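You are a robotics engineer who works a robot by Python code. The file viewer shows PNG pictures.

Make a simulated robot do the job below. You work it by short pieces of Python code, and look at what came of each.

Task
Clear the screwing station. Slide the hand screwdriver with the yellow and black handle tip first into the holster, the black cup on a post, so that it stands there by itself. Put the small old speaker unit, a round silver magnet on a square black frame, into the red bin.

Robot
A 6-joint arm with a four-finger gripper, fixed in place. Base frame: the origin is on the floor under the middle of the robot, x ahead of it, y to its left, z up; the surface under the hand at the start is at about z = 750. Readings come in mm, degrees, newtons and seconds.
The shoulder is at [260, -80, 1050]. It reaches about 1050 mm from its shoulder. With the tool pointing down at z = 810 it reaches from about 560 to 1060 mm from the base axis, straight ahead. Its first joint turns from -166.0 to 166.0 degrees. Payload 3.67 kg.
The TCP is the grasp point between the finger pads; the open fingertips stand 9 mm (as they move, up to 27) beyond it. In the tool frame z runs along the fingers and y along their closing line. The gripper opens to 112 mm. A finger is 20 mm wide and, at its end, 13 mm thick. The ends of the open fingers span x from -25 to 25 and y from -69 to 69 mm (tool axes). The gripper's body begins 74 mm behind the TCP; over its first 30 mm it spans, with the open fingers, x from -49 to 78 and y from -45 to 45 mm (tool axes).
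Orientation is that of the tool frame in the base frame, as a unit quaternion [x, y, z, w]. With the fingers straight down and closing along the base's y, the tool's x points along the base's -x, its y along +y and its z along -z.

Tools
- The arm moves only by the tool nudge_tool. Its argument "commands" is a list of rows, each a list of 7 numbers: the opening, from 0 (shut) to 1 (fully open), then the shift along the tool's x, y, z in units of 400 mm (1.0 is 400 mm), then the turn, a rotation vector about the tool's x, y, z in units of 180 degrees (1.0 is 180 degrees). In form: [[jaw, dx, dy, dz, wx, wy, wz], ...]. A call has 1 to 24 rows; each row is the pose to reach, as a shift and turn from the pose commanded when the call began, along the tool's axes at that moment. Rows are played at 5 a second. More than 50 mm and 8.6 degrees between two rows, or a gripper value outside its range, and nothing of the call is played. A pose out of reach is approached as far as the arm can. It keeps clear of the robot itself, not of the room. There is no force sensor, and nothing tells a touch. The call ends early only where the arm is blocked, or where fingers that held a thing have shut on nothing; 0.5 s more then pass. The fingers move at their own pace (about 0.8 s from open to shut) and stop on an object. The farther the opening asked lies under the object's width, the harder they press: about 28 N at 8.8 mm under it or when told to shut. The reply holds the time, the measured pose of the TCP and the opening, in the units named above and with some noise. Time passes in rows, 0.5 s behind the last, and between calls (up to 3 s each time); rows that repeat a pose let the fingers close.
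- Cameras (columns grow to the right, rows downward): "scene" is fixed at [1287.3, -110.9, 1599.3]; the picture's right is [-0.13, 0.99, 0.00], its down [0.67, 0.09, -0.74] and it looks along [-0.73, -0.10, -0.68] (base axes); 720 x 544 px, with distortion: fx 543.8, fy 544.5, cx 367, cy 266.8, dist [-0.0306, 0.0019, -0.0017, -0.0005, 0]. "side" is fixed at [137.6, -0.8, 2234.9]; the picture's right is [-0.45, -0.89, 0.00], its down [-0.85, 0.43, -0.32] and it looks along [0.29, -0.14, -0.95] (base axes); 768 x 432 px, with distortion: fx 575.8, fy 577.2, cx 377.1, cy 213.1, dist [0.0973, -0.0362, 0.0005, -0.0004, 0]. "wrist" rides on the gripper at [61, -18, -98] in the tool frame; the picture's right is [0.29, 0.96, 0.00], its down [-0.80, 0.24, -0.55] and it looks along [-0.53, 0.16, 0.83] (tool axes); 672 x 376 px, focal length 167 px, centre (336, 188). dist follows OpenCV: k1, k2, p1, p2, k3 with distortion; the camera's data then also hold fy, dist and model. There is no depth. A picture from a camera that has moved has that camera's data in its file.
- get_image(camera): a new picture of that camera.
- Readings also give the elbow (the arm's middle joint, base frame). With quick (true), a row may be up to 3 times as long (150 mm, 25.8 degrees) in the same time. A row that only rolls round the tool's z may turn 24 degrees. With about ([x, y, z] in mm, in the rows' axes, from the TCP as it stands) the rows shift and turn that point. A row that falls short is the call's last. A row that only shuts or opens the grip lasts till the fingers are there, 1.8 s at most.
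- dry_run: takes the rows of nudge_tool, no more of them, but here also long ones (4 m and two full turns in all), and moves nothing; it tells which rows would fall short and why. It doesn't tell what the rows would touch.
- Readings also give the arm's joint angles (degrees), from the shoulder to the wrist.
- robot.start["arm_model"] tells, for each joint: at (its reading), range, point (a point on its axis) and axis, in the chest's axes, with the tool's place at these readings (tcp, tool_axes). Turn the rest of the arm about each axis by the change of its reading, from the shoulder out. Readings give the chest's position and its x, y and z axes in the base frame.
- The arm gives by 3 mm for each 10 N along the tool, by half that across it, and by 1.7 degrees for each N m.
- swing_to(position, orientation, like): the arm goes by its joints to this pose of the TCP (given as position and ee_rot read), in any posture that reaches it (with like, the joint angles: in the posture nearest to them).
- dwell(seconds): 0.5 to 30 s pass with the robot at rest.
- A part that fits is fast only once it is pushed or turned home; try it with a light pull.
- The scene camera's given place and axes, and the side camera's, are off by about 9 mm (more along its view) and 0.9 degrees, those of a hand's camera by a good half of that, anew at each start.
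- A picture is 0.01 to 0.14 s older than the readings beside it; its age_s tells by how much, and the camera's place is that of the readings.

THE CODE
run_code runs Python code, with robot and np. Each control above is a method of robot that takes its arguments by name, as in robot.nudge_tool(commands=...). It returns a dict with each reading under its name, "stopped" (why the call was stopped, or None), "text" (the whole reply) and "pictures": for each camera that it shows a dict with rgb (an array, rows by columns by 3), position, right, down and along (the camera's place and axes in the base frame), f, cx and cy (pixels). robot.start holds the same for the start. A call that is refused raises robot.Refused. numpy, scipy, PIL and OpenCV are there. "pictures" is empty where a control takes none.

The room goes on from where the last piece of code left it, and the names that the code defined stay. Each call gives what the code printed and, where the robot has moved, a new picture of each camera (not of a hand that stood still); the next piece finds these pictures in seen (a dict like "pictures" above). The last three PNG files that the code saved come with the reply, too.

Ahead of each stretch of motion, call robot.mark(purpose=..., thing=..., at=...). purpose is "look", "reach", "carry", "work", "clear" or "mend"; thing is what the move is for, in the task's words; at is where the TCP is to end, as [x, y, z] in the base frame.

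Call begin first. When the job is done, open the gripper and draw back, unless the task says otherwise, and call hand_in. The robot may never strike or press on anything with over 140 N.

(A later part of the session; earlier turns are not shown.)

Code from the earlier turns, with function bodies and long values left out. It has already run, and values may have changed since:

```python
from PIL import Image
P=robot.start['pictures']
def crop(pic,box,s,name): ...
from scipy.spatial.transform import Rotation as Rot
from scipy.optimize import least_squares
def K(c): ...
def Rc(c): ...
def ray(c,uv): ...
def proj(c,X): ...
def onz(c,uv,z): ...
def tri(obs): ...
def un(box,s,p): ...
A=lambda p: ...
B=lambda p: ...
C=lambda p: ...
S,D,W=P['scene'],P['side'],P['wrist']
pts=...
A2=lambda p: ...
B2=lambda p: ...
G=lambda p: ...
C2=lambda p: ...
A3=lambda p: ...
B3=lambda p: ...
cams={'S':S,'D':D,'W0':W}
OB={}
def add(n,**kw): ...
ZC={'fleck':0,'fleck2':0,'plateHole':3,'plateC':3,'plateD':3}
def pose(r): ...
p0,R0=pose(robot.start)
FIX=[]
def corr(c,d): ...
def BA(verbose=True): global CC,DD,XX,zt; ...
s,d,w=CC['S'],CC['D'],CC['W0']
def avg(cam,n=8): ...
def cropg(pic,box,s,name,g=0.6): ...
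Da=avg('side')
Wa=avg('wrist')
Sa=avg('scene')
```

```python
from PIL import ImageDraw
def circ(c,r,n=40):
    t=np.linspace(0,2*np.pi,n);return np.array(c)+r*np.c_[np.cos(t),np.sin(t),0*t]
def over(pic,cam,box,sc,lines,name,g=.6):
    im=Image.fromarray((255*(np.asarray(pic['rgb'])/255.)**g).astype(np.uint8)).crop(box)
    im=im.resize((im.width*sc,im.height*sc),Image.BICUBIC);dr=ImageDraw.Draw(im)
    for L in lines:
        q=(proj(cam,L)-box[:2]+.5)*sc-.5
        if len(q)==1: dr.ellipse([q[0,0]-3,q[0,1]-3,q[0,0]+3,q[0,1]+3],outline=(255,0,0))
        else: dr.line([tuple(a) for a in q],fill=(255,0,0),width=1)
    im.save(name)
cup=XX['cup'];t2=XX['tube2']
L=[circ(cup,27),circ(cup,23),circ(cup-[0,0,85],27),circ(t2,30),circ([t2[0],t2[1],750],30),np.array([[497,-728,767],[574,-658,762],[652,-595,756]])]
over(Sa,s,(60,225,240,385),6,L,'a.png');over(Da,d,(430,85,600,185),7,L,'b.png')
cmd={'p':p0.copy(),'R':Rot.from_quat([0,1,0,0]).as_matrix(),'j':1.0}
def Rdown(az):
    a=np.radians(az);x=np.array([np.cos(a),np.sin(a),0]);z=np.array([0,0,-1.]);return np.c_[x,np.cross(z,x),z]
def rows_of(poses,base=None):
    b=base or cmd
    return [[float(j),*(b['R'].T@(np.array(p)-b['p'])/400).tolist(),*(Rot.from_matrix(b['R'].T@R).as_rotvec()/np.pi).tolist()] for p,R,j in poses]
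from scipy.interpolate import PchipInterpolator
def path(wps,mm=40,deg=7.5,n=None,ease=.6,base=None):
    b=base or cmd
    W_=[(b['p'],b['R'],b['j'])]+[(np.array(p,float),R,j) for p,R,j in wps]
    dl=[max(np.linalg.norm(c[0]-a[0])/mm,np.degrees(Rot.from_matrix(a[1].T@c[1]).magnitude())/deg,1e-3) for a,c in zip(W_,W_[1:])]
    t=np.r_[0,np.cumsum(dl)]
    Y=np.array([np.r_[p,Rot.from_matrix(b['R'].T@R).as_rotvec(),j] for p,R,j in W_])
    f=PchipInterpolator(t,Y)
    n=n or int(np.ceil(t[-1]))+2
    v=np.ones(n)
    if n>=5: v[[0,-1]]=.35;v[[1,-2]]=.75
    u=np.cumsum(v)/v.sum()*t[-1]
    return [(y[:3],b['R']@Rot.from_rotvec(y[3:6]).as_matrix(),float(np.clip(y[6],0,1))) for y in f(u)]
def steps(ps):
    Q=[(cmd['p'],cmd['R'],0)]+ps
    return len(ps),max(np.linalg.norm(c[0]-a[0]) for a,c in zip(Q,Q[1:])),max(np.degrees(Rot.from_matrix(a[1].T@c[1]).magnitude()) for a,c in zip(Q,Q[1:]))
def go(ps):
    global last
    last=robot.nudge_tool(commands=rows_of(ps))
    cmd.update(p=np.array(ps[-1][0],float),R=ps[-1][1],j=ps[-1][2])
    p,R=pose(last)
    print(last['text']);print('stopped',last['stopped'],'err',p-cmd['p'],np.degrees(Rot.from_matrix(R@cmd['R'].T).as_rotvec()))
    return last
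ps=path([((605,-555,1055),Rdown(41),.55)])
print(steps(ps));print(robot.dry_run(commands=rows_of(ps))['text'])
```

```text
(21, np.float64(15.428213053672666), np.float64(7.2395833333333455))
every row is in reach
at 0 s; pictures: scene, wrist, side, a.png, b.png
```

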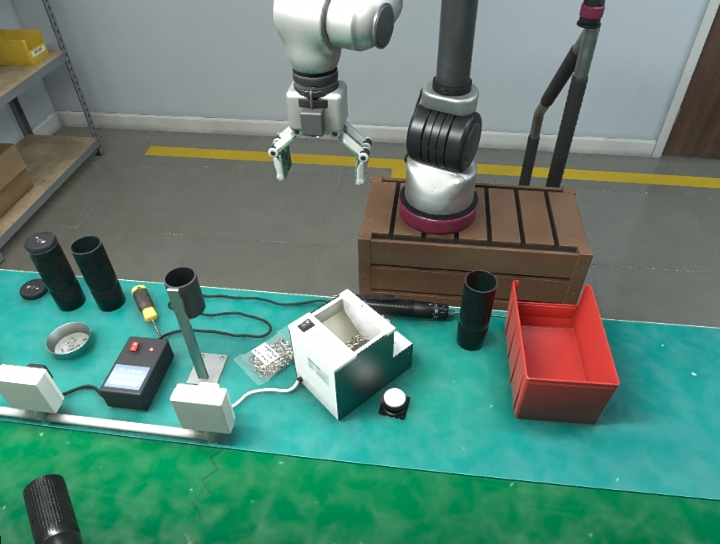

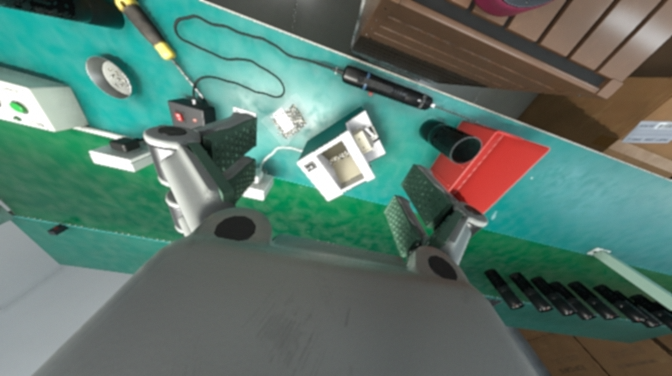

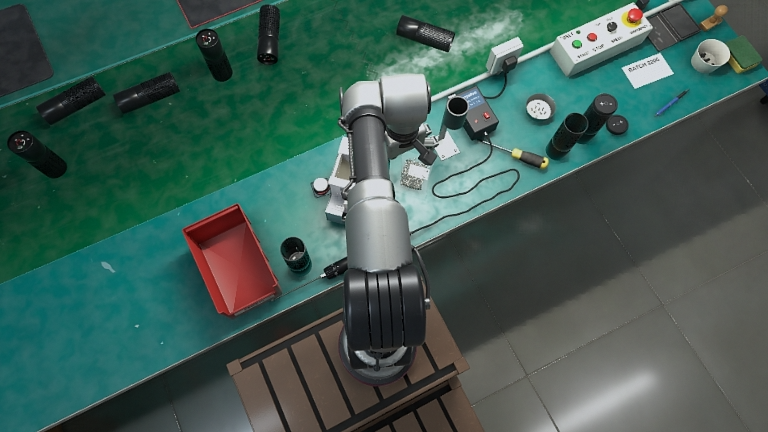

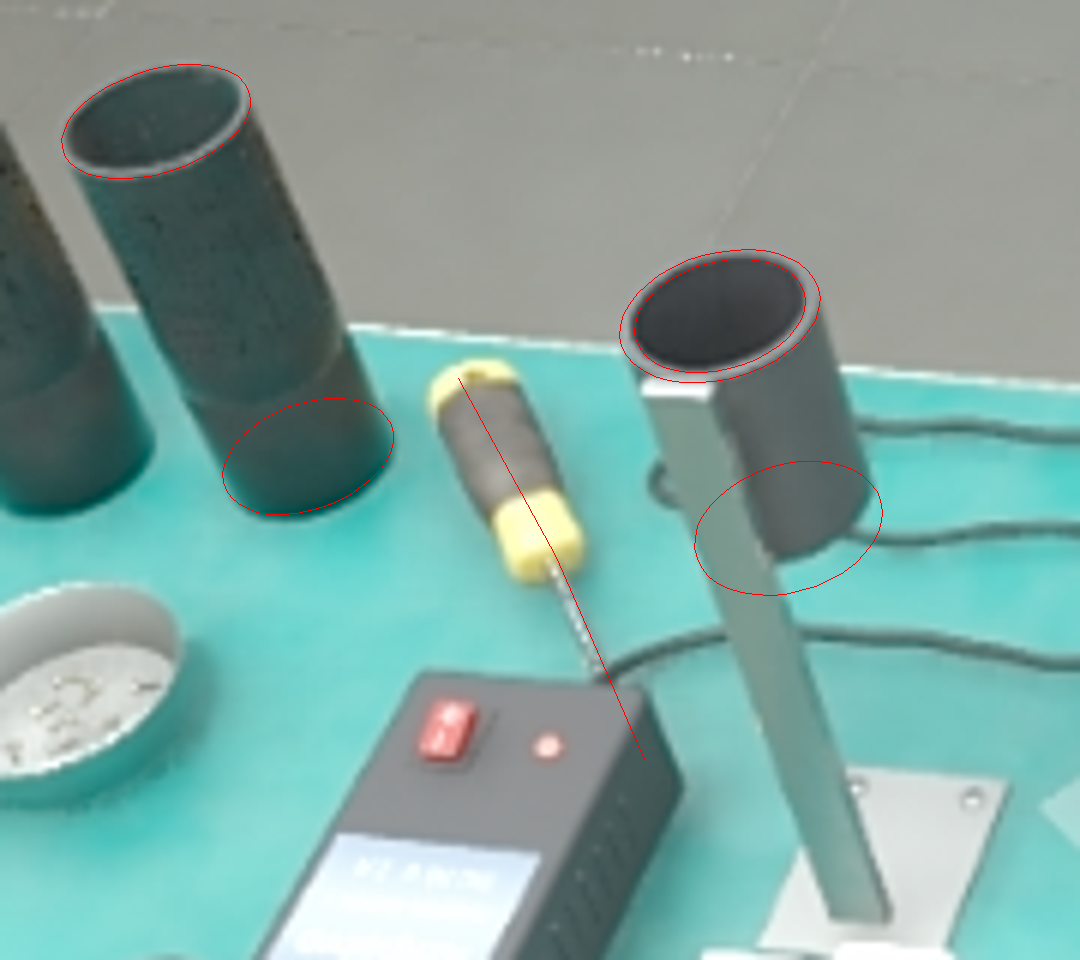

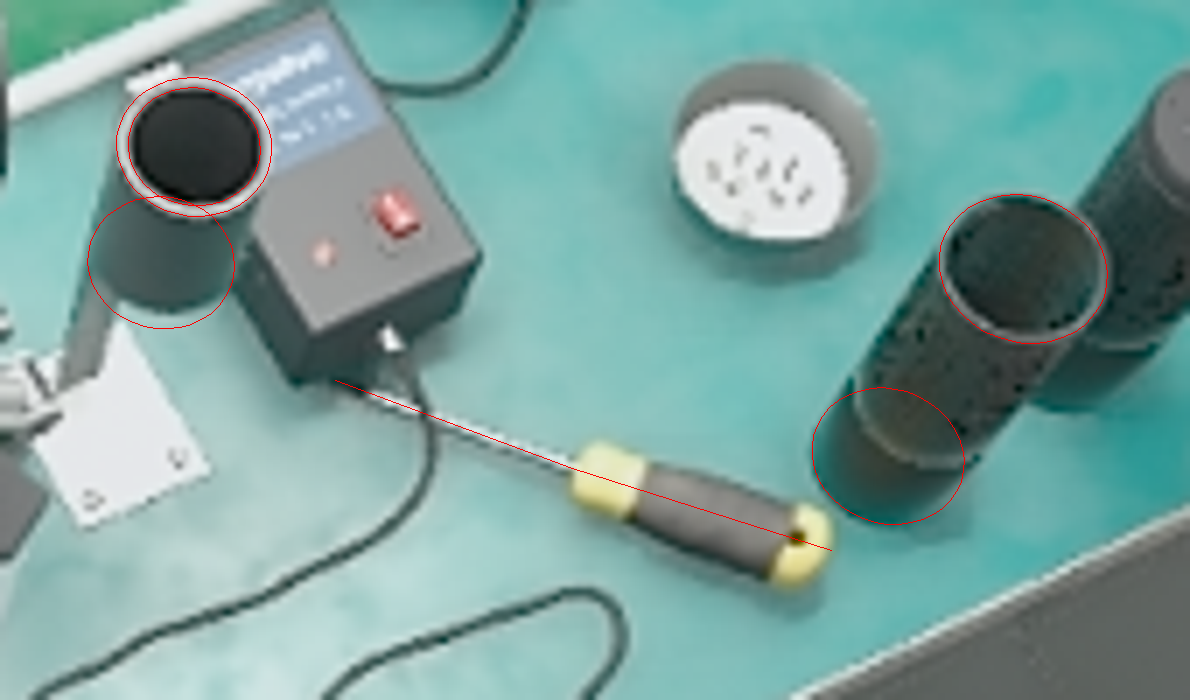

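```python
robot.mark(purpose='reach',thing='hand screwdriver with the yellow and black handle',at=[535,-693,780])
ps=path([((608,-560,1055),Rdown(41),.52)],deg=8)
print(steps(ps));r1=go(ps)
W1=avg('wrist');S1=avg('scene');D1=avg('side')
cropg(W1,(0,0,672,376),2,'a.png',.6)
print(proj(corr(W1,DD['W']),cup))
```

```text
(20, np.float64(16.562547719421023), np.float64(7.637362637362644))
time_s: 5.2
position: [608.2, -561.7, 1057.3]
ee_rot: [0.937, 0.35, -0.002, -0.001]
opening: 58.9
joint angles: [47.3, 26.7, 0.0, 87.0, -0.2, 66.3, 91.9]
elbow: [413.1, -247.0, 1411.9]
joints allow a turn about the tool's z of: [80.0, -260.0]
chest position: [261.6, -2.1, 1049.2]
chest axes: [[1.0, 0.0, -0.0014], [0.0, 1.0, 0.0015], [0.0014, -0.0015, 1.0]]
stopped None err [ 0.2 -1.7  2.3] [ 0.   0.3 -0. ]
[[357.4  48.2]]
at 5 s; pictures: scene, wrist, side, a.png
```

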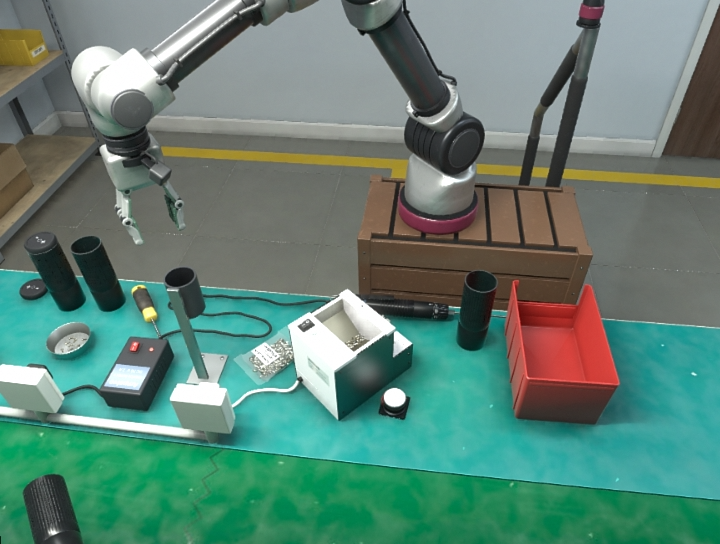

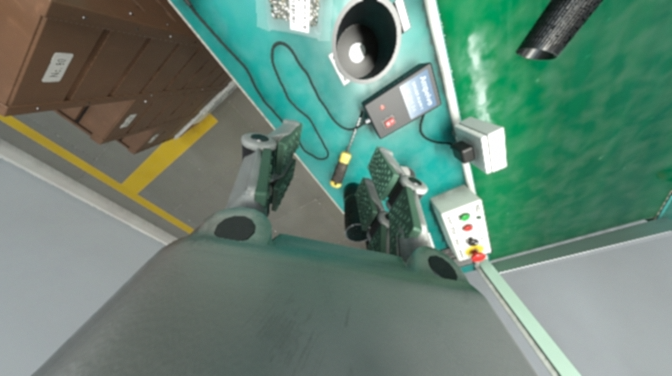

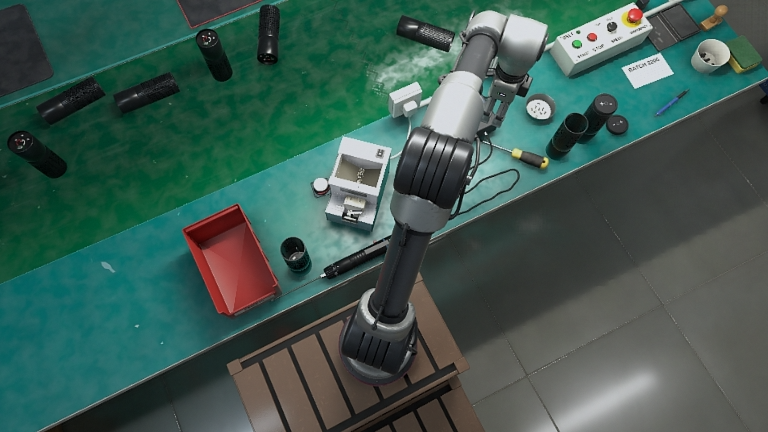

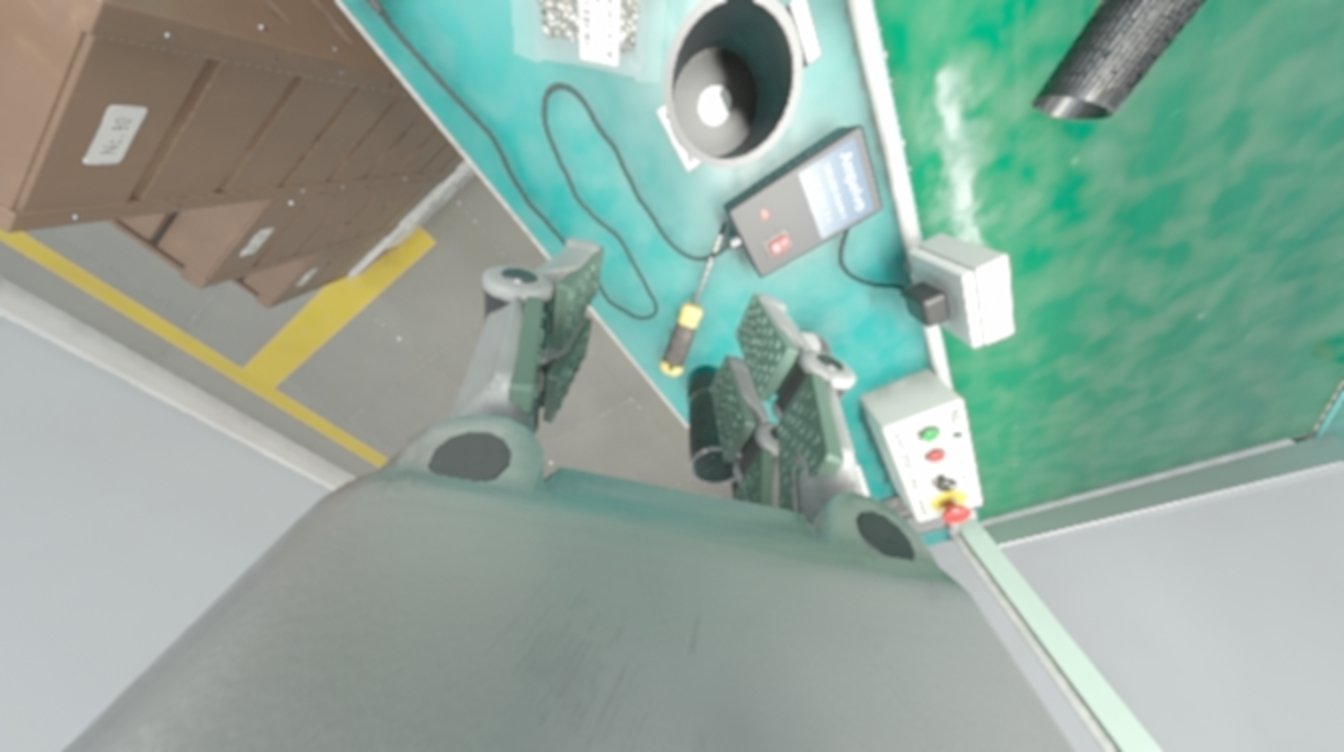

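```python
cropg(W1,(320,0,450,150),7,'a.png',.8)
cropg(W1,(300,120,500,270),6,'b.png',.8)
cropg(D1,(300,125,400,235),9,'c.png',.9)
```

```text
at 5 s; pictures: a.png, b.png, c.png
```

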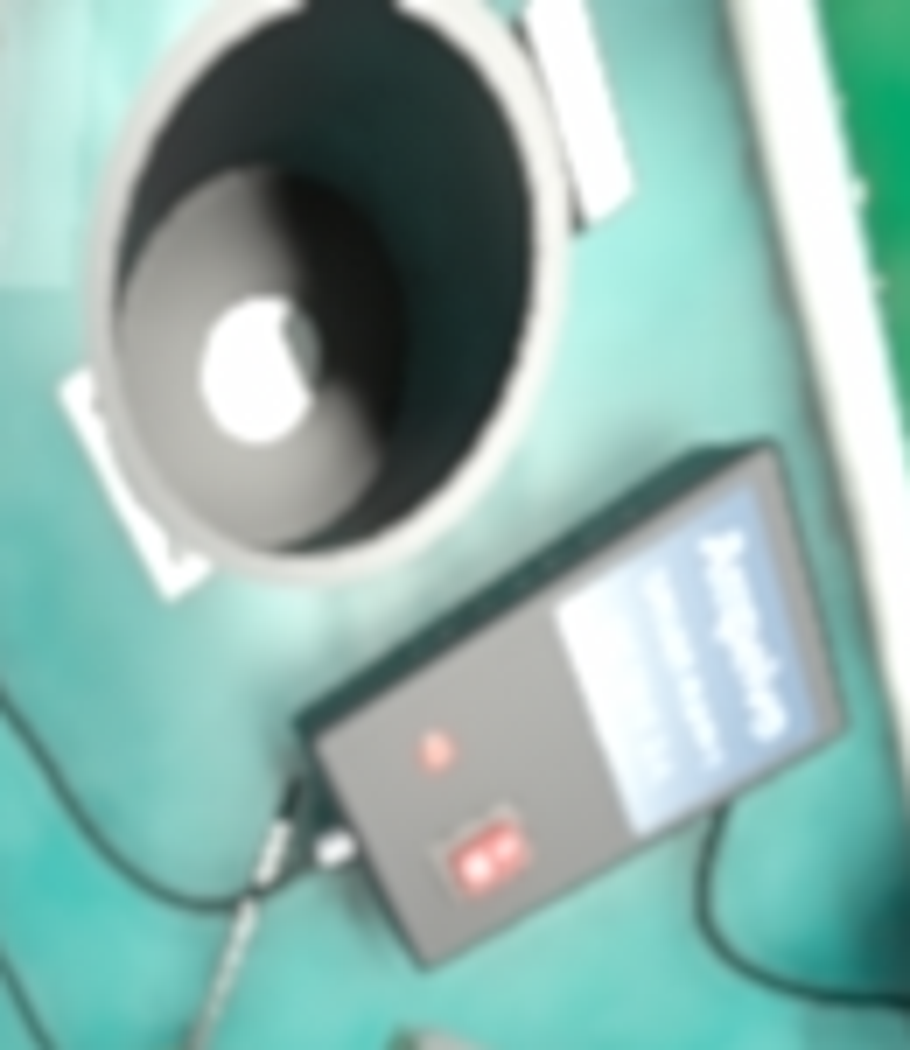

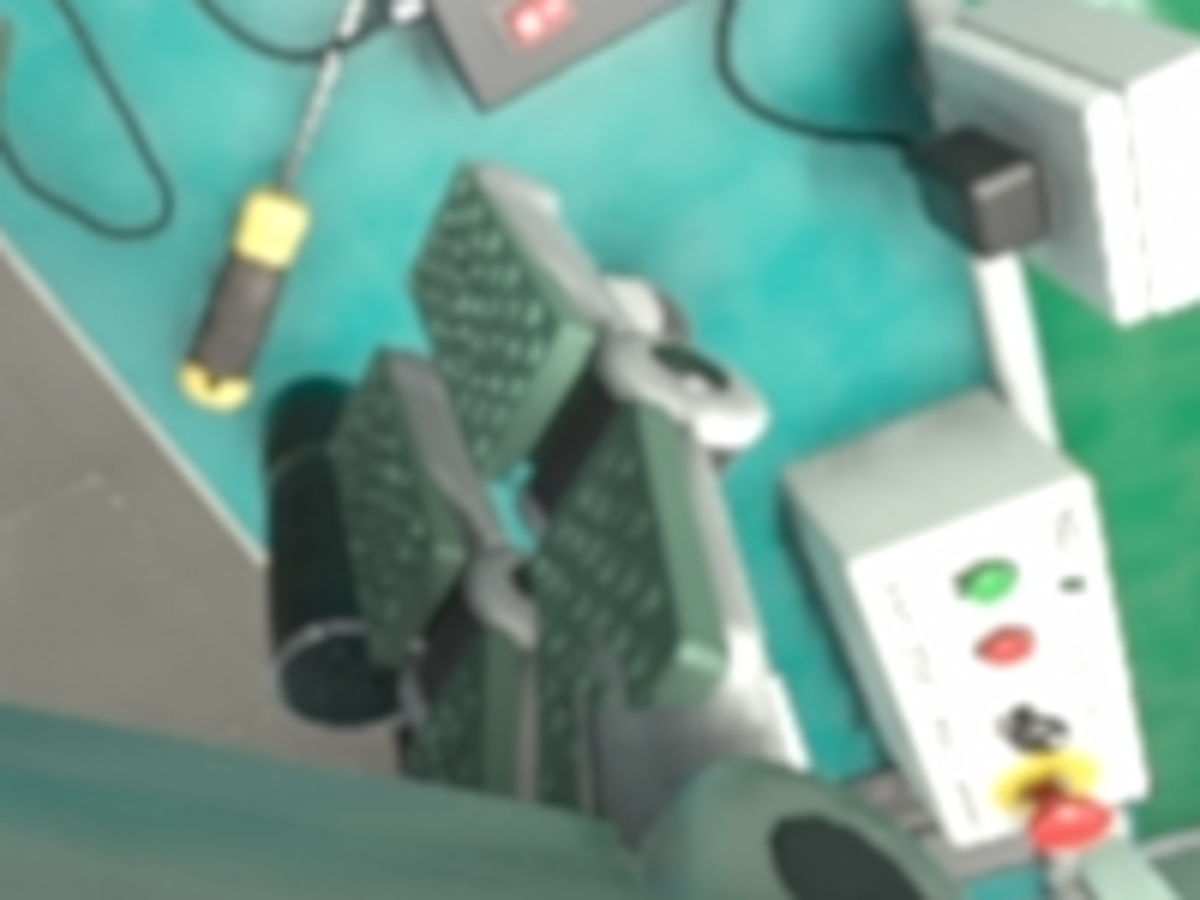

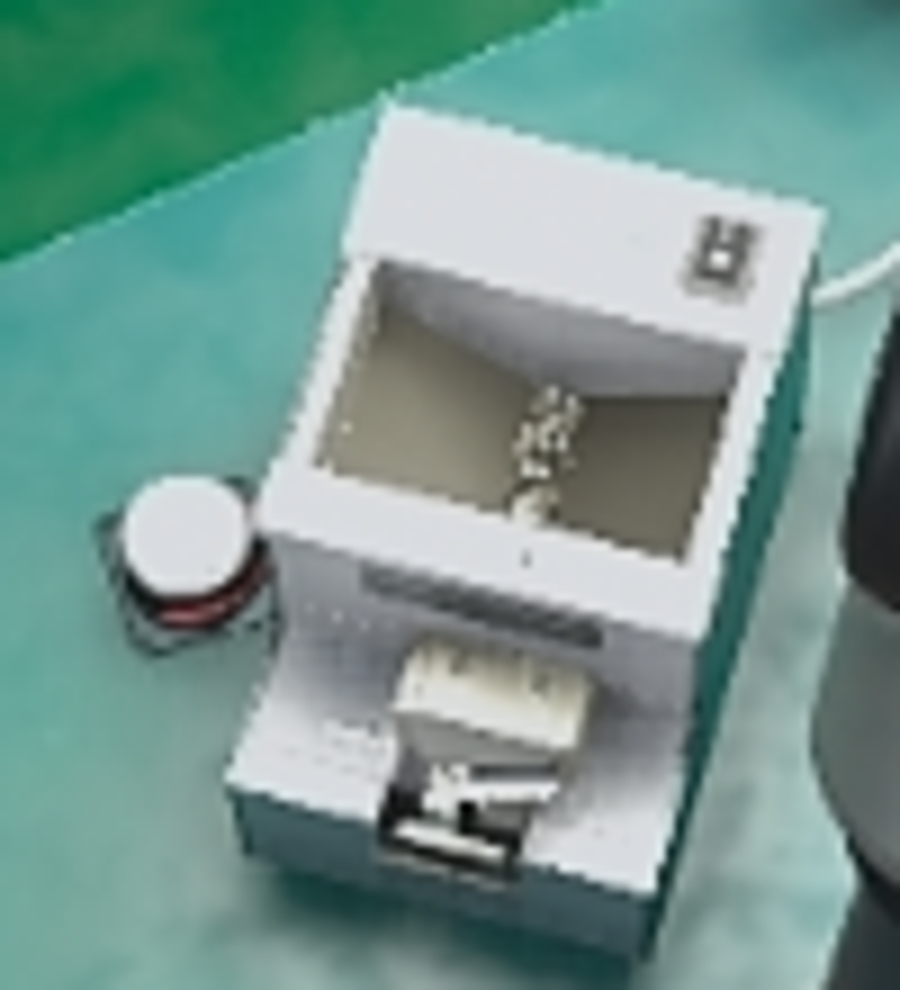

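```python
g=robot.get_image(camera='wrist');print(g.keys());print(g['text'])
Ls=[robot.get_image(camera='wrist') for i in range(10)]
print(np.array([l['pictures']['wrist']['position'] for l in Ls]))
if 'position' in g: print(np.array([l['position'] for l in Ls]))
print(Wa['position'],W1['position'])
```

```text
dict_keys(['stopped', 'text', 'taken', 'pictures'])
taken
[[ 643.4 -506.6 1155.3]
 [ 643.4 -506.6 1155.3]
 [ 643.4 -506.6 1155.3]
 [ 643.4 -506.6 1155.3]
 [ 643.4 -506.6 1155.3]
 [ 643.4 -506.6 1155.3]
 [ 643.4 -506.6 1155.3]
 [ 643.4 -506.6 1155.3]
 [ 643.4 -506.6 1155.3]
 [ 643.4 -506.6 1155.3]]
[ 500.  -294.5 1236.3] [ 643.4 -506.6 1155.3]
at 5 s; pictures: none, as the robot has not moved
```

```python
E=lambda p:un((320,0),7,p);F=lambda p:un((300,120),6,p);H=lambda p:un((300,125),9,p)
cams['W1']=W1
add('switch',W1=E((487,858)));add('led',W1=E((436,751)));add('pbA',W1=E((428,968)));add('pbB',W1=E((314,742)))
add('plateC',W1=E((57,385)));add('plateD',W1=E((170,603)));add('hole',W1=F((214,383)));add('green',W1=F((990,581)))
add('plug',D=B((460,407)),W0=C((518,508)),W1=E((334,850)))
add('brend',D=B((441,463)),W0=C((565,490)),W1=E((285,817)))
add('pbC',S=A3((418,523)),W1=E((773,442)));add('pbD',S=A3((300,510)),W1=E((847,728)),D=B((396,79)))
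add('redb',D=B3((787,110)),W1=F((1007,645)))
add('fC',D=H((385,100)));add('fD',D=H((826,210)));add('fsw',D=H((722,255)));add('fA',D=H((224,780)));add('fB',D=H((252,522)))
add('fE',D=H((655,893)),W0=C2((582,200)));add('fF',D=H((703,640)),S=A3((1042,207)))
OB.pop('neck')
# wrist camera in the tool frame
WT={'position':np.array([61.,-18,-98]),'right':np.array([.2886,.9574,0]),'down':np.array([-.7977,.2405,-.5531]),'along':np.array([-.5295,.1596,.8331]),'f':167.3,'cx':336.,'cy':188.}
FIX=[f for f in FIX if f[0]=='S']
for t,uv in [((25,56,9),(778,420)),((5,56,9),(727,495)),((-5,56,9),(700,542)),((-25,56,9),(657,605)),((25,-56,9),(146,233)),((5,-56,9),(146,343)),((-5,-56,9),(140,398))]:
    FIX.append(('WT',np.array(t,float),C2(uv),1.5))
cams['WT']=WT
RIM={'W1':[E(p) for p in [(114,290),(135,165),(200,62),(470,55),(530,200),(518,340),(450,470),(310,554),(200,518),(135,420)]]}
def BA(verbose=True):
    global CC,XX,DD,zt
    names=[n for n in OB if len(OB[n])>1]
    wk=[k for k in cams if k[0]=='W' and k!='WT'];o=20+6*len(wk)
    X0=np.array([tri([(cams[c],uv) for c,uv in OB[n].items()])[0] for n in names])
    def mk(x): return {k:corr(c,x[{'S':0,'D':6,'W':12}[k[0]]:][:6]+(x[20+6*wk.index(k):][:6] if k in wk else 0)) for k,c in cams.items()}
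    def f(x):
        cc=mk(x);X=x[o:].reshape(-1,3)
        r=[x[:6]/[5,5,8,.5,.5,.5],x[6:12]/[5,5,8,.5,.5,.5],x[12:18]/[3,3,4,.3,.3,.3],[(x[18]-750)/4],(x[20:o].reshape(-1,6)/[1,1,1,.12,.12,.12]).ravel()]
        for c in cc:
            ii=[i for i,n in enumerate(names) if c in OB[n]]
            if ii: r.append(((proj(cc[c],X[ii])-np.array([OB[names[i]][c] for i in ii]))/.5).ravel())
        for n,Xn in zip(names,X):
            if n in ZC: r.append([(Xn[2]-x[18]-ZC[n])/1.])
        cu=X[names.index('cup')]
        for c,L in RIM.items(): r.append([(np.linalg.norm(onz(cc[c],uv,cu[2])-cu)-x[19])/.6 for uv in L])
        r.append([(x[19]-23)/.5])
        for c,Xf,uv,s in FIX: r.append((proj(cc[c],Xf)[0]-uv)/s)
        return np.concatenate(r)
    s=least_squares(f,np.r_[np.zeros(18),750,23,np.zeros(o-20),X0.ravel()],loss='soft_l1',f_scale=1.5,x_scale='jac',max_nfev=40)
    x=s.x;CC=mk(x);XX=dict(zip(names,x[o:].reshape(-1,3)));DD={'S':x[:6],'D':x[6:12],'W':x[12:18]};zt=x[18]
    sd=np.sqrt(np.diag(np.linalg.inv(s.jac.T@s.jac)))[o:].reshape(-1,3)
    print({k:np.round(v,2).tolist() for k,v in DD.items()},zt,x[19],s.cost,x[20:o])
    if verbose:
        for n,e in zip(names,sd): print(n,XX[n],e,{c:round(float(np.linalg.norm(proj(CC[c],XX[n])[0]-uv)),1) for c,uv in OB[n].items()})
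        print([(c,proj(CC[c],X)[0]-uv) for c,X,uv,s in FIX])
BA()
s,d,w0,w1=CC['S'],CC['D'],CC['W0'],CC['W1']
for z in (912,917,922): print(z,[onz(w1,E(p),z)[:2] for p in [(200,375),(322,362),(265,296),(258,443)]],onz(w1,E((408,335)),z),onz(w1,E((255,165)),z))
print('butt',onz(w1,F((207,408)),767),onz(d,B((902,622)),767))
print('neck',onz(w1,F((285,192)),762),onz(d,B((645,540)),762),onz(s,A((248,412)),762))
print('tip',onz(w1,E((300,780)),754),onz(d,B((405,452)),754))
```

```text
{'S': [0.66, -0.15, 1.31, 0.53, -0.04, 0.64], 'D': [3.81, 0.91, 1.2, 0.3, 0.42, -0.34], 'W': [3.75, 4.17, -3.45, -0.57, -0.27, -0.03]} 750.9949305842779 23.343512067359505 26.746825483069703 [ 0.7  0.2 -0.4 -0.   0.  -0.  -0.1 -0.2  0.1 -0.  -0.  -0. ]
cup [ 674.8 -504.5  987.2] [1.  1.  1.6] {'S': 0.2, 'D': 0.2}
switch [ 690.3 -633.   810.2] [1.3 1.6 2.3] {'S': 0.1, 'D': 0.4, 'W0': 0.3, 'W1': 0.1}
led [ 689.8 -600.7  805.3] [1.3 1.5 2.3] {'S': 0.1, 'D': 0.1, 'W0': 0.1, 'W1': 0.1}
hole [ 509.9 -714.6  781. ] [1.5 2.  2.7] {'S': 0.2, 'D': 0.3, 'W0': 0.4, 'W1': 0.3}
plateHole [ 654.4 -484.6  754. ] [1.5 1.5 2.2] {'S': 0.1, 'D': 0.1}
spk [ 721.3 -138.3  776.5] [1.8 1.6 2.5] {'S': 0.1, 'D': 0.1}
tube3 [546.9   1.2 912.1] [1.7 1.8 1.9] {'S': 0.2, 'D': 0.2, 'W0': 0.2}
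binA [726.7  76.  873.6] [2.2 2.1 2.2] {'S': 0.0, 'D': 0.0}
binB [723.4 220.8 874.6] [2.6 2.6 2.4] {'S': 0.1, 'D': 0.2}
fleck [702.4  36.6 750.9] [2.2 2.  2.2] {'S': 0.1, 'D': 0.1}
fleck2 [656.4 -32.4 751.2] [2.  1.8 2.2] {'S': 0.2, 'D': 0.2}
chuck [492.7 -38.3 767.5] [1.8 1.8 2.6] {'S': 0.4, 'D': 0.3, 'W0': 0.7}
fA [ 629.7 -114.7  818.4] [1.7 1.5 2.2] {'S': 0.2, 'D': 1.0, 'W0': 0.5}
fB [ 667.1 -145.2  900.2] [1.5 1.4 1.8] {'S': 0.1, 'D': 0.2, 'W0': 0.3}
fC [ 767.8 -233.6  900.2] [1.5 1.3 1.8] {'S': 0.0, 'W0': 0.1, 'D': 0.1}
fD [ 682.9 -330.   896.6] [1.3 1.2 1.8] {'S': 0.5, 'W0': 0.2, 'D': 0.5}
fsw [ 680.8 -297.6  903.4] [1.3 1.1 1.8] {'S': 0.1, 'W0': 0.3, 'D': 0.2}
tube2 [ 529.8 -778.6  911. ] [1.9 2.2 2.4] {'S': 0.1, 'D': 0.1}
tube1 [ 540.4 -869.   921. ] [2.1 2.6 2.5] {'S': 0.2, 'D': 0.3}
cap [ 521.7 -967.5  762.5] [2.3 3.2 3.3] {'S': 0.1, 'D': 0.2}
dish [ 659.6 -800.1  773.1] [1.9 2.5 2.9] {'S': 0.0, 'D': 0.1}
pbA [ 663.7 -656.4  802.2] [1.4 1.8 2.4] {'S': 0.3, 'D': 0.3, 'W0': 0.4, 'W1': 0.1}
pbB [ 661.8 -581.1  802.7] [1.3 1.5 2.5] {'S': 0.6, 'D': 0.3, 'W0': 1.3, 'W1': 0.4}
plateC [ 646.1 -474.9  754.1] [1.2 1.2 2.1] {'S': 0.1, 'D': 0.1, 'W0': 0.1, 'W1': 0.1}
plateD [ 646.3 -533.7  753.8] [1.4 1.4 2.2] {'D': 0.5, 'W0': 0.7, 'W1': 0.6}
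green [ 765.6 -963.4  828.3] [2.5 4.1 3.4] {'D': 0.1, 'W0': 0.0, 'W1': 0.1}
posttop [ 704.6 -504.6  987.3] [1.4 1.4 1.8] {'S': 0.0, 'D': 0.0}
plug [ 655.5 -616.6  777.3] [1.5 2.1 3.9] {'D': 0.3, 'W0': 0.2, 'W1': 0.2}
brend [ 646.3 -605.8  756.4] [1.5 2.1 4. ] {'D': 0.4, 'W0': 0.1, 'W1': 0.4}
pbC [ 787.3 -581.9  802.5] [1.5 1.6 2.2] {'S': 0.0, 'W1': 0.1}
pbD [ 787.2 -656.3  802. ] [1.5 1.8 2.3] {'S': 0.1, 'W1': 0.2, 'D': 0.3}
redb [  765.8 -1014.3   827.3] [2.9 4.7 4.3] {'D': 0.0, 'W1': 0.0}
fE [ 545.3 -208.   821.1] [1.7 1.5 5.3] {'D': 0.4, 'W0': 0.3}
fF [ 581.3 -241.2  899.2] [1.5 1.3 2. ] {'D': 0.1, 'S': 0.1}
[('S', array([ 1.6, -0.6])), ('S', array([ 0.4, -0.4])), ('WT', array([-0.2, -1.2])), ('WT', array([-0.9,  1.9])), ('WT', array([-0.1, -0.2])), ('WT', array([0.1, 1.2])), ('WT', array([ 0.5, -1.1])), ('WT', array([-0.4,  0.9])), ('WT', array([ 0.7, -0.1]))]
912 [array([ 666.6, -500. ]), array([ 684.4, -509.3]), array([ 680.4, -497. ]), array([ 670.4, -513.1])] [ 697.7 -513.8  912. ] [ 686.3 -482.7  912. ]
917 [array([ 666.2, -500.2]), array([ 683.6, -509.3]), array([ 679.7, -497.3]), array([ 669.9, -513. ])] [ 696.7 -513.7  917. ] [ 685.5 -483.3  917. ]
922 [array([ 665.7, -500.4]), array([ 682.8, -509.3]), array([ 679. , -497.5]), array([ 669.4, -512.9])] [ 695.6 -513.6  922. ] [ 684.7 -483.8  922. ]
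butt [ 495.  -731.3  767. ] [ 500.9 -729.5  767. ]
neck [ 580.  -659.7  762. ] [ 577.8 -660.   762. ] [ 578.5 -662.2  762. ]
tip [ 656.  -598.4  754. ] [ 657.  -597.1  754. ]
at 5 s; pictures: none, as the robot has not moved
```

```python
butt=np.array([499,-730,768.]);tip=np.array([656,-597,756.])
az=40.3;ud=np.array([np.cos(np.radians(az)),np.sin(np.radians(az)),0]);vd=np.array([ud[1],-ud[0],0])
pg=butt+66*ud-2*vd;pg[2]=832
ps=path([(pg+[10,22,80],Rdown(az),.47),(pg,Rdown(az),.46)],mm=38)
print(pg,steps(ps));r2=go(ps)
W2=avg('wrist');S2=avg('scene');D2=avg('side')
cropg(W2,(220,0,480,260),4,'a.png',.8)
cropg(S2,(60,150,240,350),5,'b.png',.8)
cropg(D2,(450,60,610,200),6,'c.png',.8)
```

```text
[ 548.  -685.8  832. ] (10, np.float64(33.84135842202693), np.float64(0.17346893563538826))
time_s: 7.6
position: [548.6, -685.0, 833.0]
ee_rot: [0.938, 0.347, 0.001, -0.001]
opening: 52.0
joint angles: [58.6, 50.7, 0.0, 79.9, 0.2, 49.3, 80.8]
elbow: [446.0, -381.9, 1285.5]
joints allow a turn about the tool's z of: [90.0, -250.0]
chest position: [261.4, -1.9, 1049.4]
chest axes: [[1.0, 0.0, -0.0014], [0.0, 1.0, 0.0021], [0.0014, -0.0021, 1.0]]
stopped None err [0.6 0.8 1. ] [ 0.1 -0.1  0.3]
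at 8 s; pictures: scene, wrist, side, a.png, b.png, c.png
```

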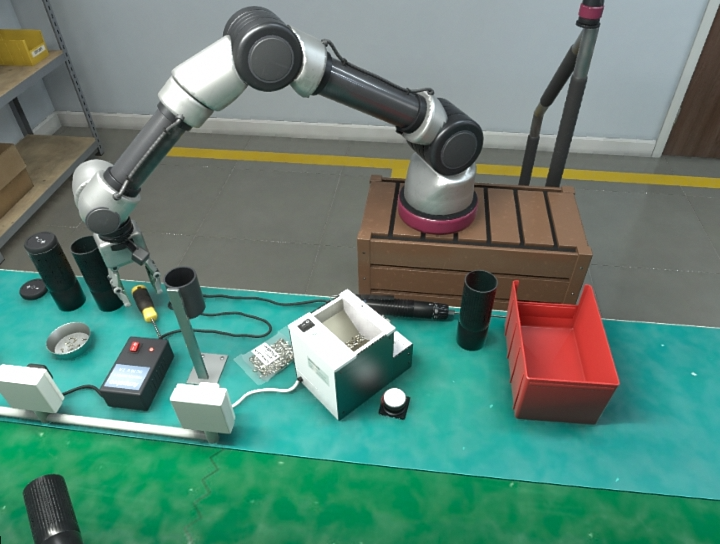

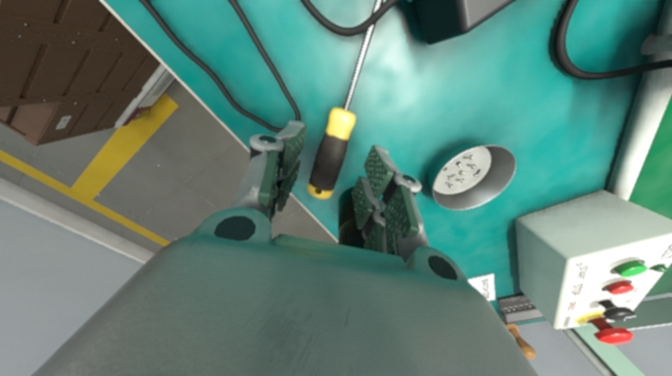

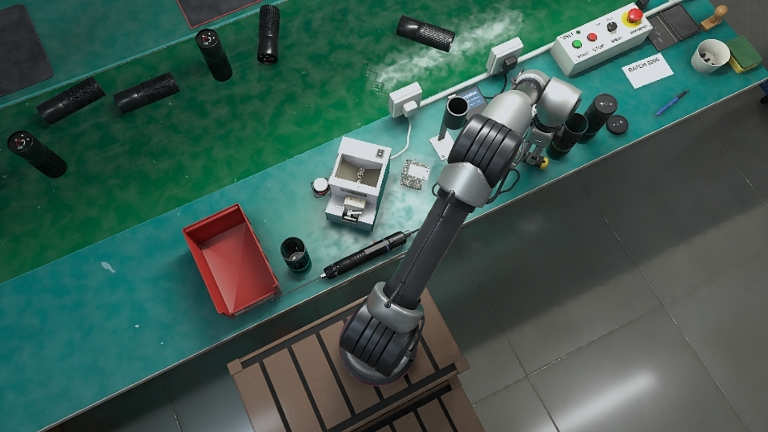

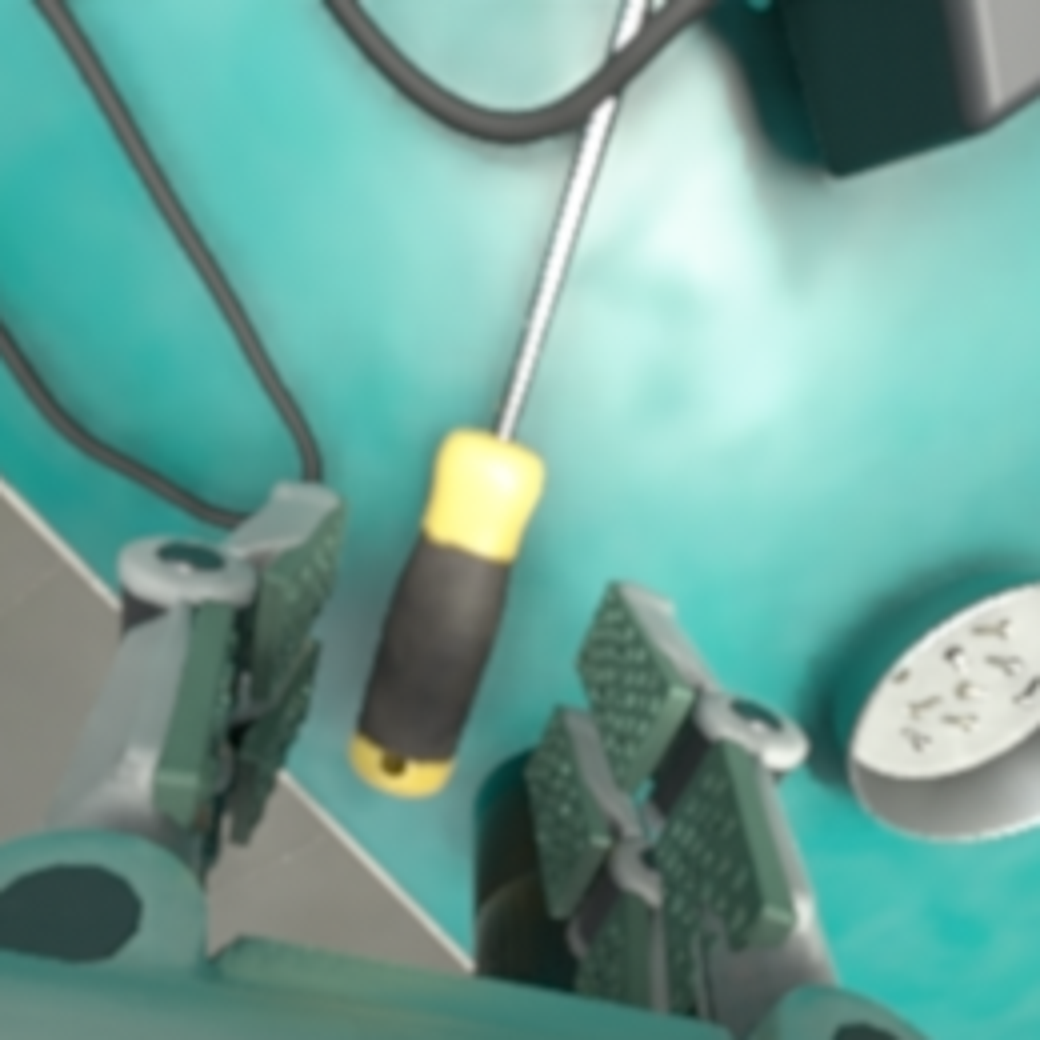

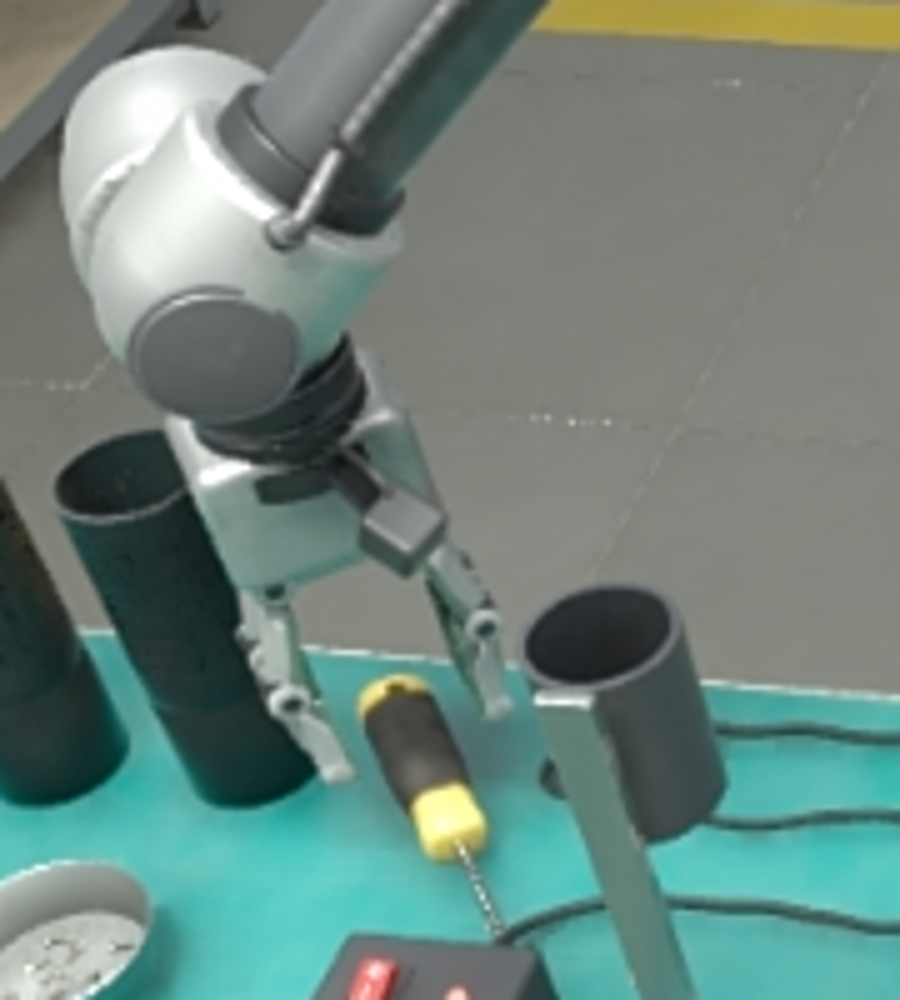

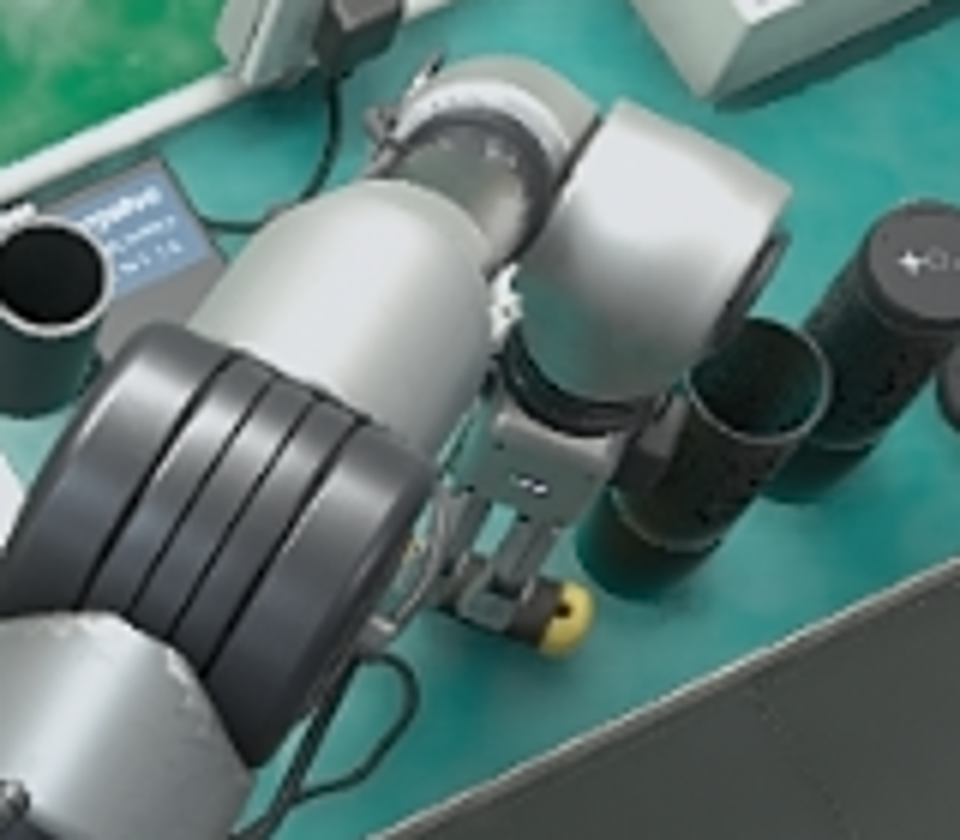

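```python
I=lambda p:un((220,0),4,p);J=lambda p:un((60,150),5,p)
cams['W2']=W2
add('hole',W2=I((393,765)));add('green',W2=(630,268.5));add('redb',W2=(619,287));add('pbA',W2=I((985,122)))
BA(False)
s,d,w2,wt=CC['S'],CC['D'],CC['W2'],CC['WT']
print(XX['cup'],XX['hole'],XX['tube2'],XX['plug'])
def uv_(X): return np.array([(X-butt)@ud,(X-butt)@vd,X[2]])
for n,p,z in [('butt',(403,798),768),('neck',(504,437),763),('shaft',(636,5),758),('L',(383,640),766),('R',(493,660),766),('Ly',(437,460),763),('Ry',(545,478),763),('Lb',(352,750),768),('Rb',(453,770),768)]: print(n,uv_(onz(w2,I(p),z)))
def ony(c,uv,y):
    o,dd=ray(c,uv);return o+dd*(y-o[1])/dd[1]
for p,y in [((615,583),26),((578,660),26),((562,708),26),((526,772),26),((340,492),-26)]: print('pad',ony(wt,I(p),y))
print('cross',tri([(w2,I((610,80))),(d,B((497,484)))]), 'TCP',uv_(cmd['p']),'tube',uv_(XX['tube2']))
p2,R2=pose(r2)
def box(x0,x1,y0,y1,z0,z1,p,R):
    L=[]
    for z in (z0,z1): L.append(np.array([[x0,y0,z],[x1,y0,z],[x1,y1,z],[x0,y1,z],[x0,y0,z]]))
    for x in (x0,x1):
        for y in (y0,y1): L.append(np.array([[x,y,z0],[x,y,z1]]))
    return [p+l@R.T for l in L]
L=box(-29,29,-45,45,-135,-74,p2,R2)+box(-25,25,26,39,-15,24,p2,R2)+box(-25,25,-39,-26,-15,24,p2,R2)
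over(S2,s,(80,210,200,330),8,L,'a.png',.8);over(D2,d,(500,100,600,180),10,L,'b.png',.8)
```

```text
{'S': [0.44, -0.46, 0.19, 0.49, -0.02, 0.64], 'D': [3.78, 0.42, -0.52, 0.27, 0.41, -0.31], 'W': [3.95, 4.16, -3.58, -0.59, -0.32, 0.01]} 750.0075613550321 23.399371299335474 28.129064002562476 [ 0.9 -0.  -0.3 -0.   0.   0.  -0.2 -0.1  0.2 -0.  -0.  -0.   0.2  0.1 -0.4  0.  -0.   0. ]
[ 674.9 -504.7  986.7] [ 509.3 -715.2  779.7] [ 529.5 -779.3  910. ] [ 655.3 -617.1  776.4]
butt [ -2.   2. 768.]
neck [105.5  -0.4 763. ]
shaft [180.1   0.1 758. ]
L [ 48.  -16.1 766. ]
R [ 51.1  14.6 766. ]
Ly [ 96.1 -14.1 763. ]
Ry [ 99.8  12.1 763. ]
Lb [ 11.2 -17.  768. ]
Rb [ 13.   14.1 768. ]
pad [25.6 26.  21.4]
pad [ 7.5 26.  23.5]
pad [-2.7 26.  20.4]
pad [-24.5  26.   26. ]
pad [ 31.  -26.    6.6]
cross (array([ 626.5, -620.3,  760.3]), array([1.1, 1.1])) TCP [ 66.  -2. 832.] tube [ -8.7  57.3 910. ]
at 8 s; pictures: a.png, b.png
```

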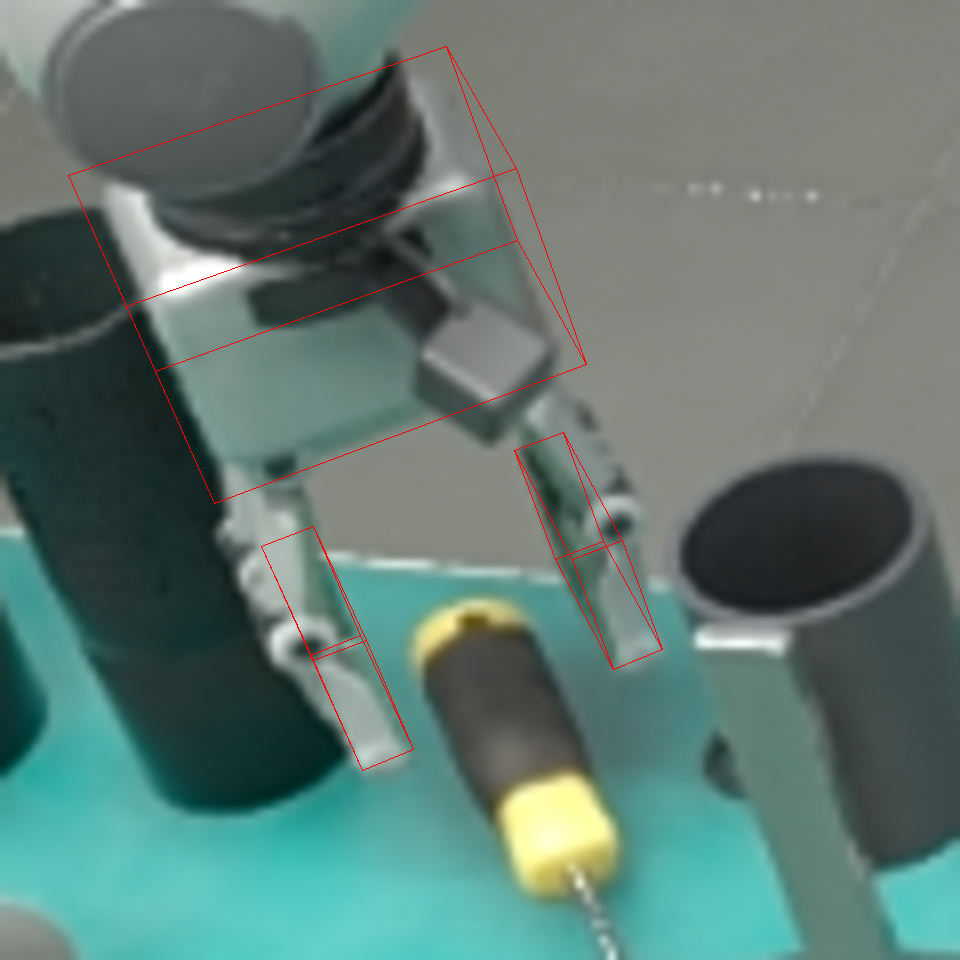

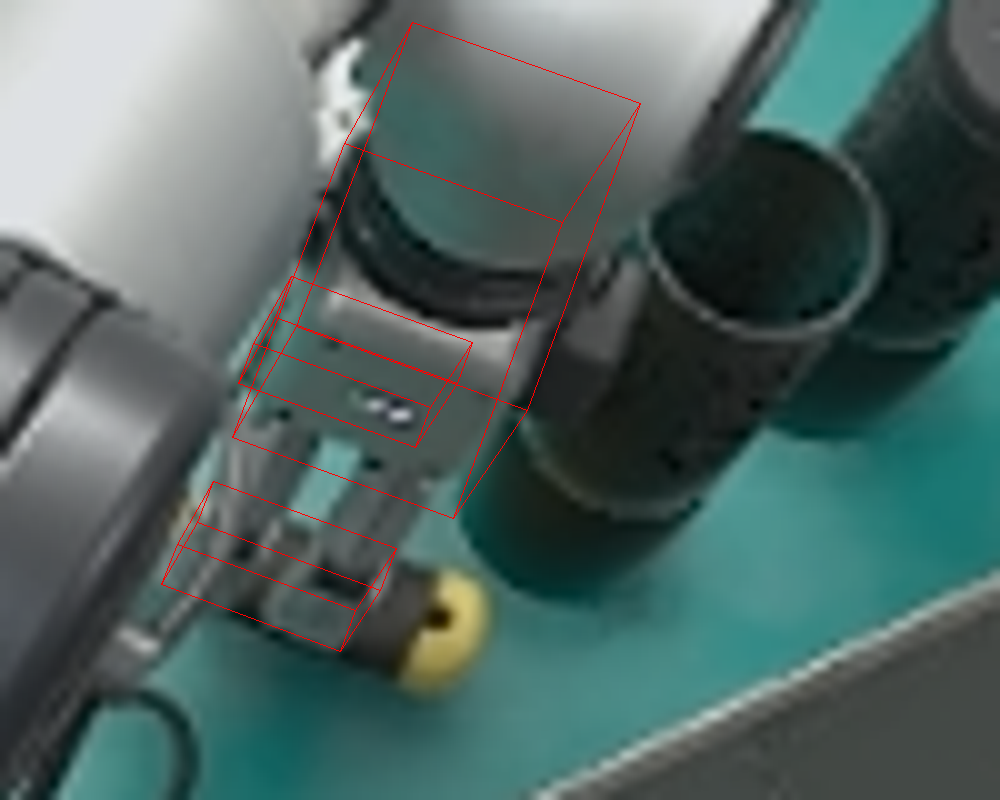

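```python
gp=butt+54*ud-0.8*vd;gp[2]=779.5
Rg=Rdown(az)
ps=path([(gp+[1,1,25],Rg,.44),(gp,Rg,.43)],n=5)
ps+=[(gp,Rg,.43),(gp,Rg,0.0)]
print(gp,steps(ps));r3=go(ps)
W3=avg('wrist',4);S3=avg('scene',4)
cropg(W3,(220,0,480,260),4,'a.png',.8)
cropg(S3,(70,210,210,350),7,'b.png',.8)
```

```text
[ 539.7 -694.5  779.5] (7, np.float64(16.634293544031774), np.float64(1.958835406004593e-15))
time_s: 10.0
position: [539.3, -693.5, 781.4]
ee_rot: [0.938, 0.346, -0.001, 0.0]
opening: 33.3
joint angles: [59.7, 55.6, 0.0, 79.1, 0.0, 45.3, 79.9]
elbow: [449.8, -399.6, 1257.4]
joints allow a turn about the tool's z of: [90.0, -250.0]
chest position: [261.4, -1.8, 1049.4]
chest axes: [[1.0, 0.0, -0.0014], [0.0, 1.0, 0.0021], [0.0014, -0.0021, 1.0]]
stopped None err [-0.4  1.   1.9] [-0.   0.1  0.2]
at 10 s; pictures: scene, wrist, side, a.png, b.png
```

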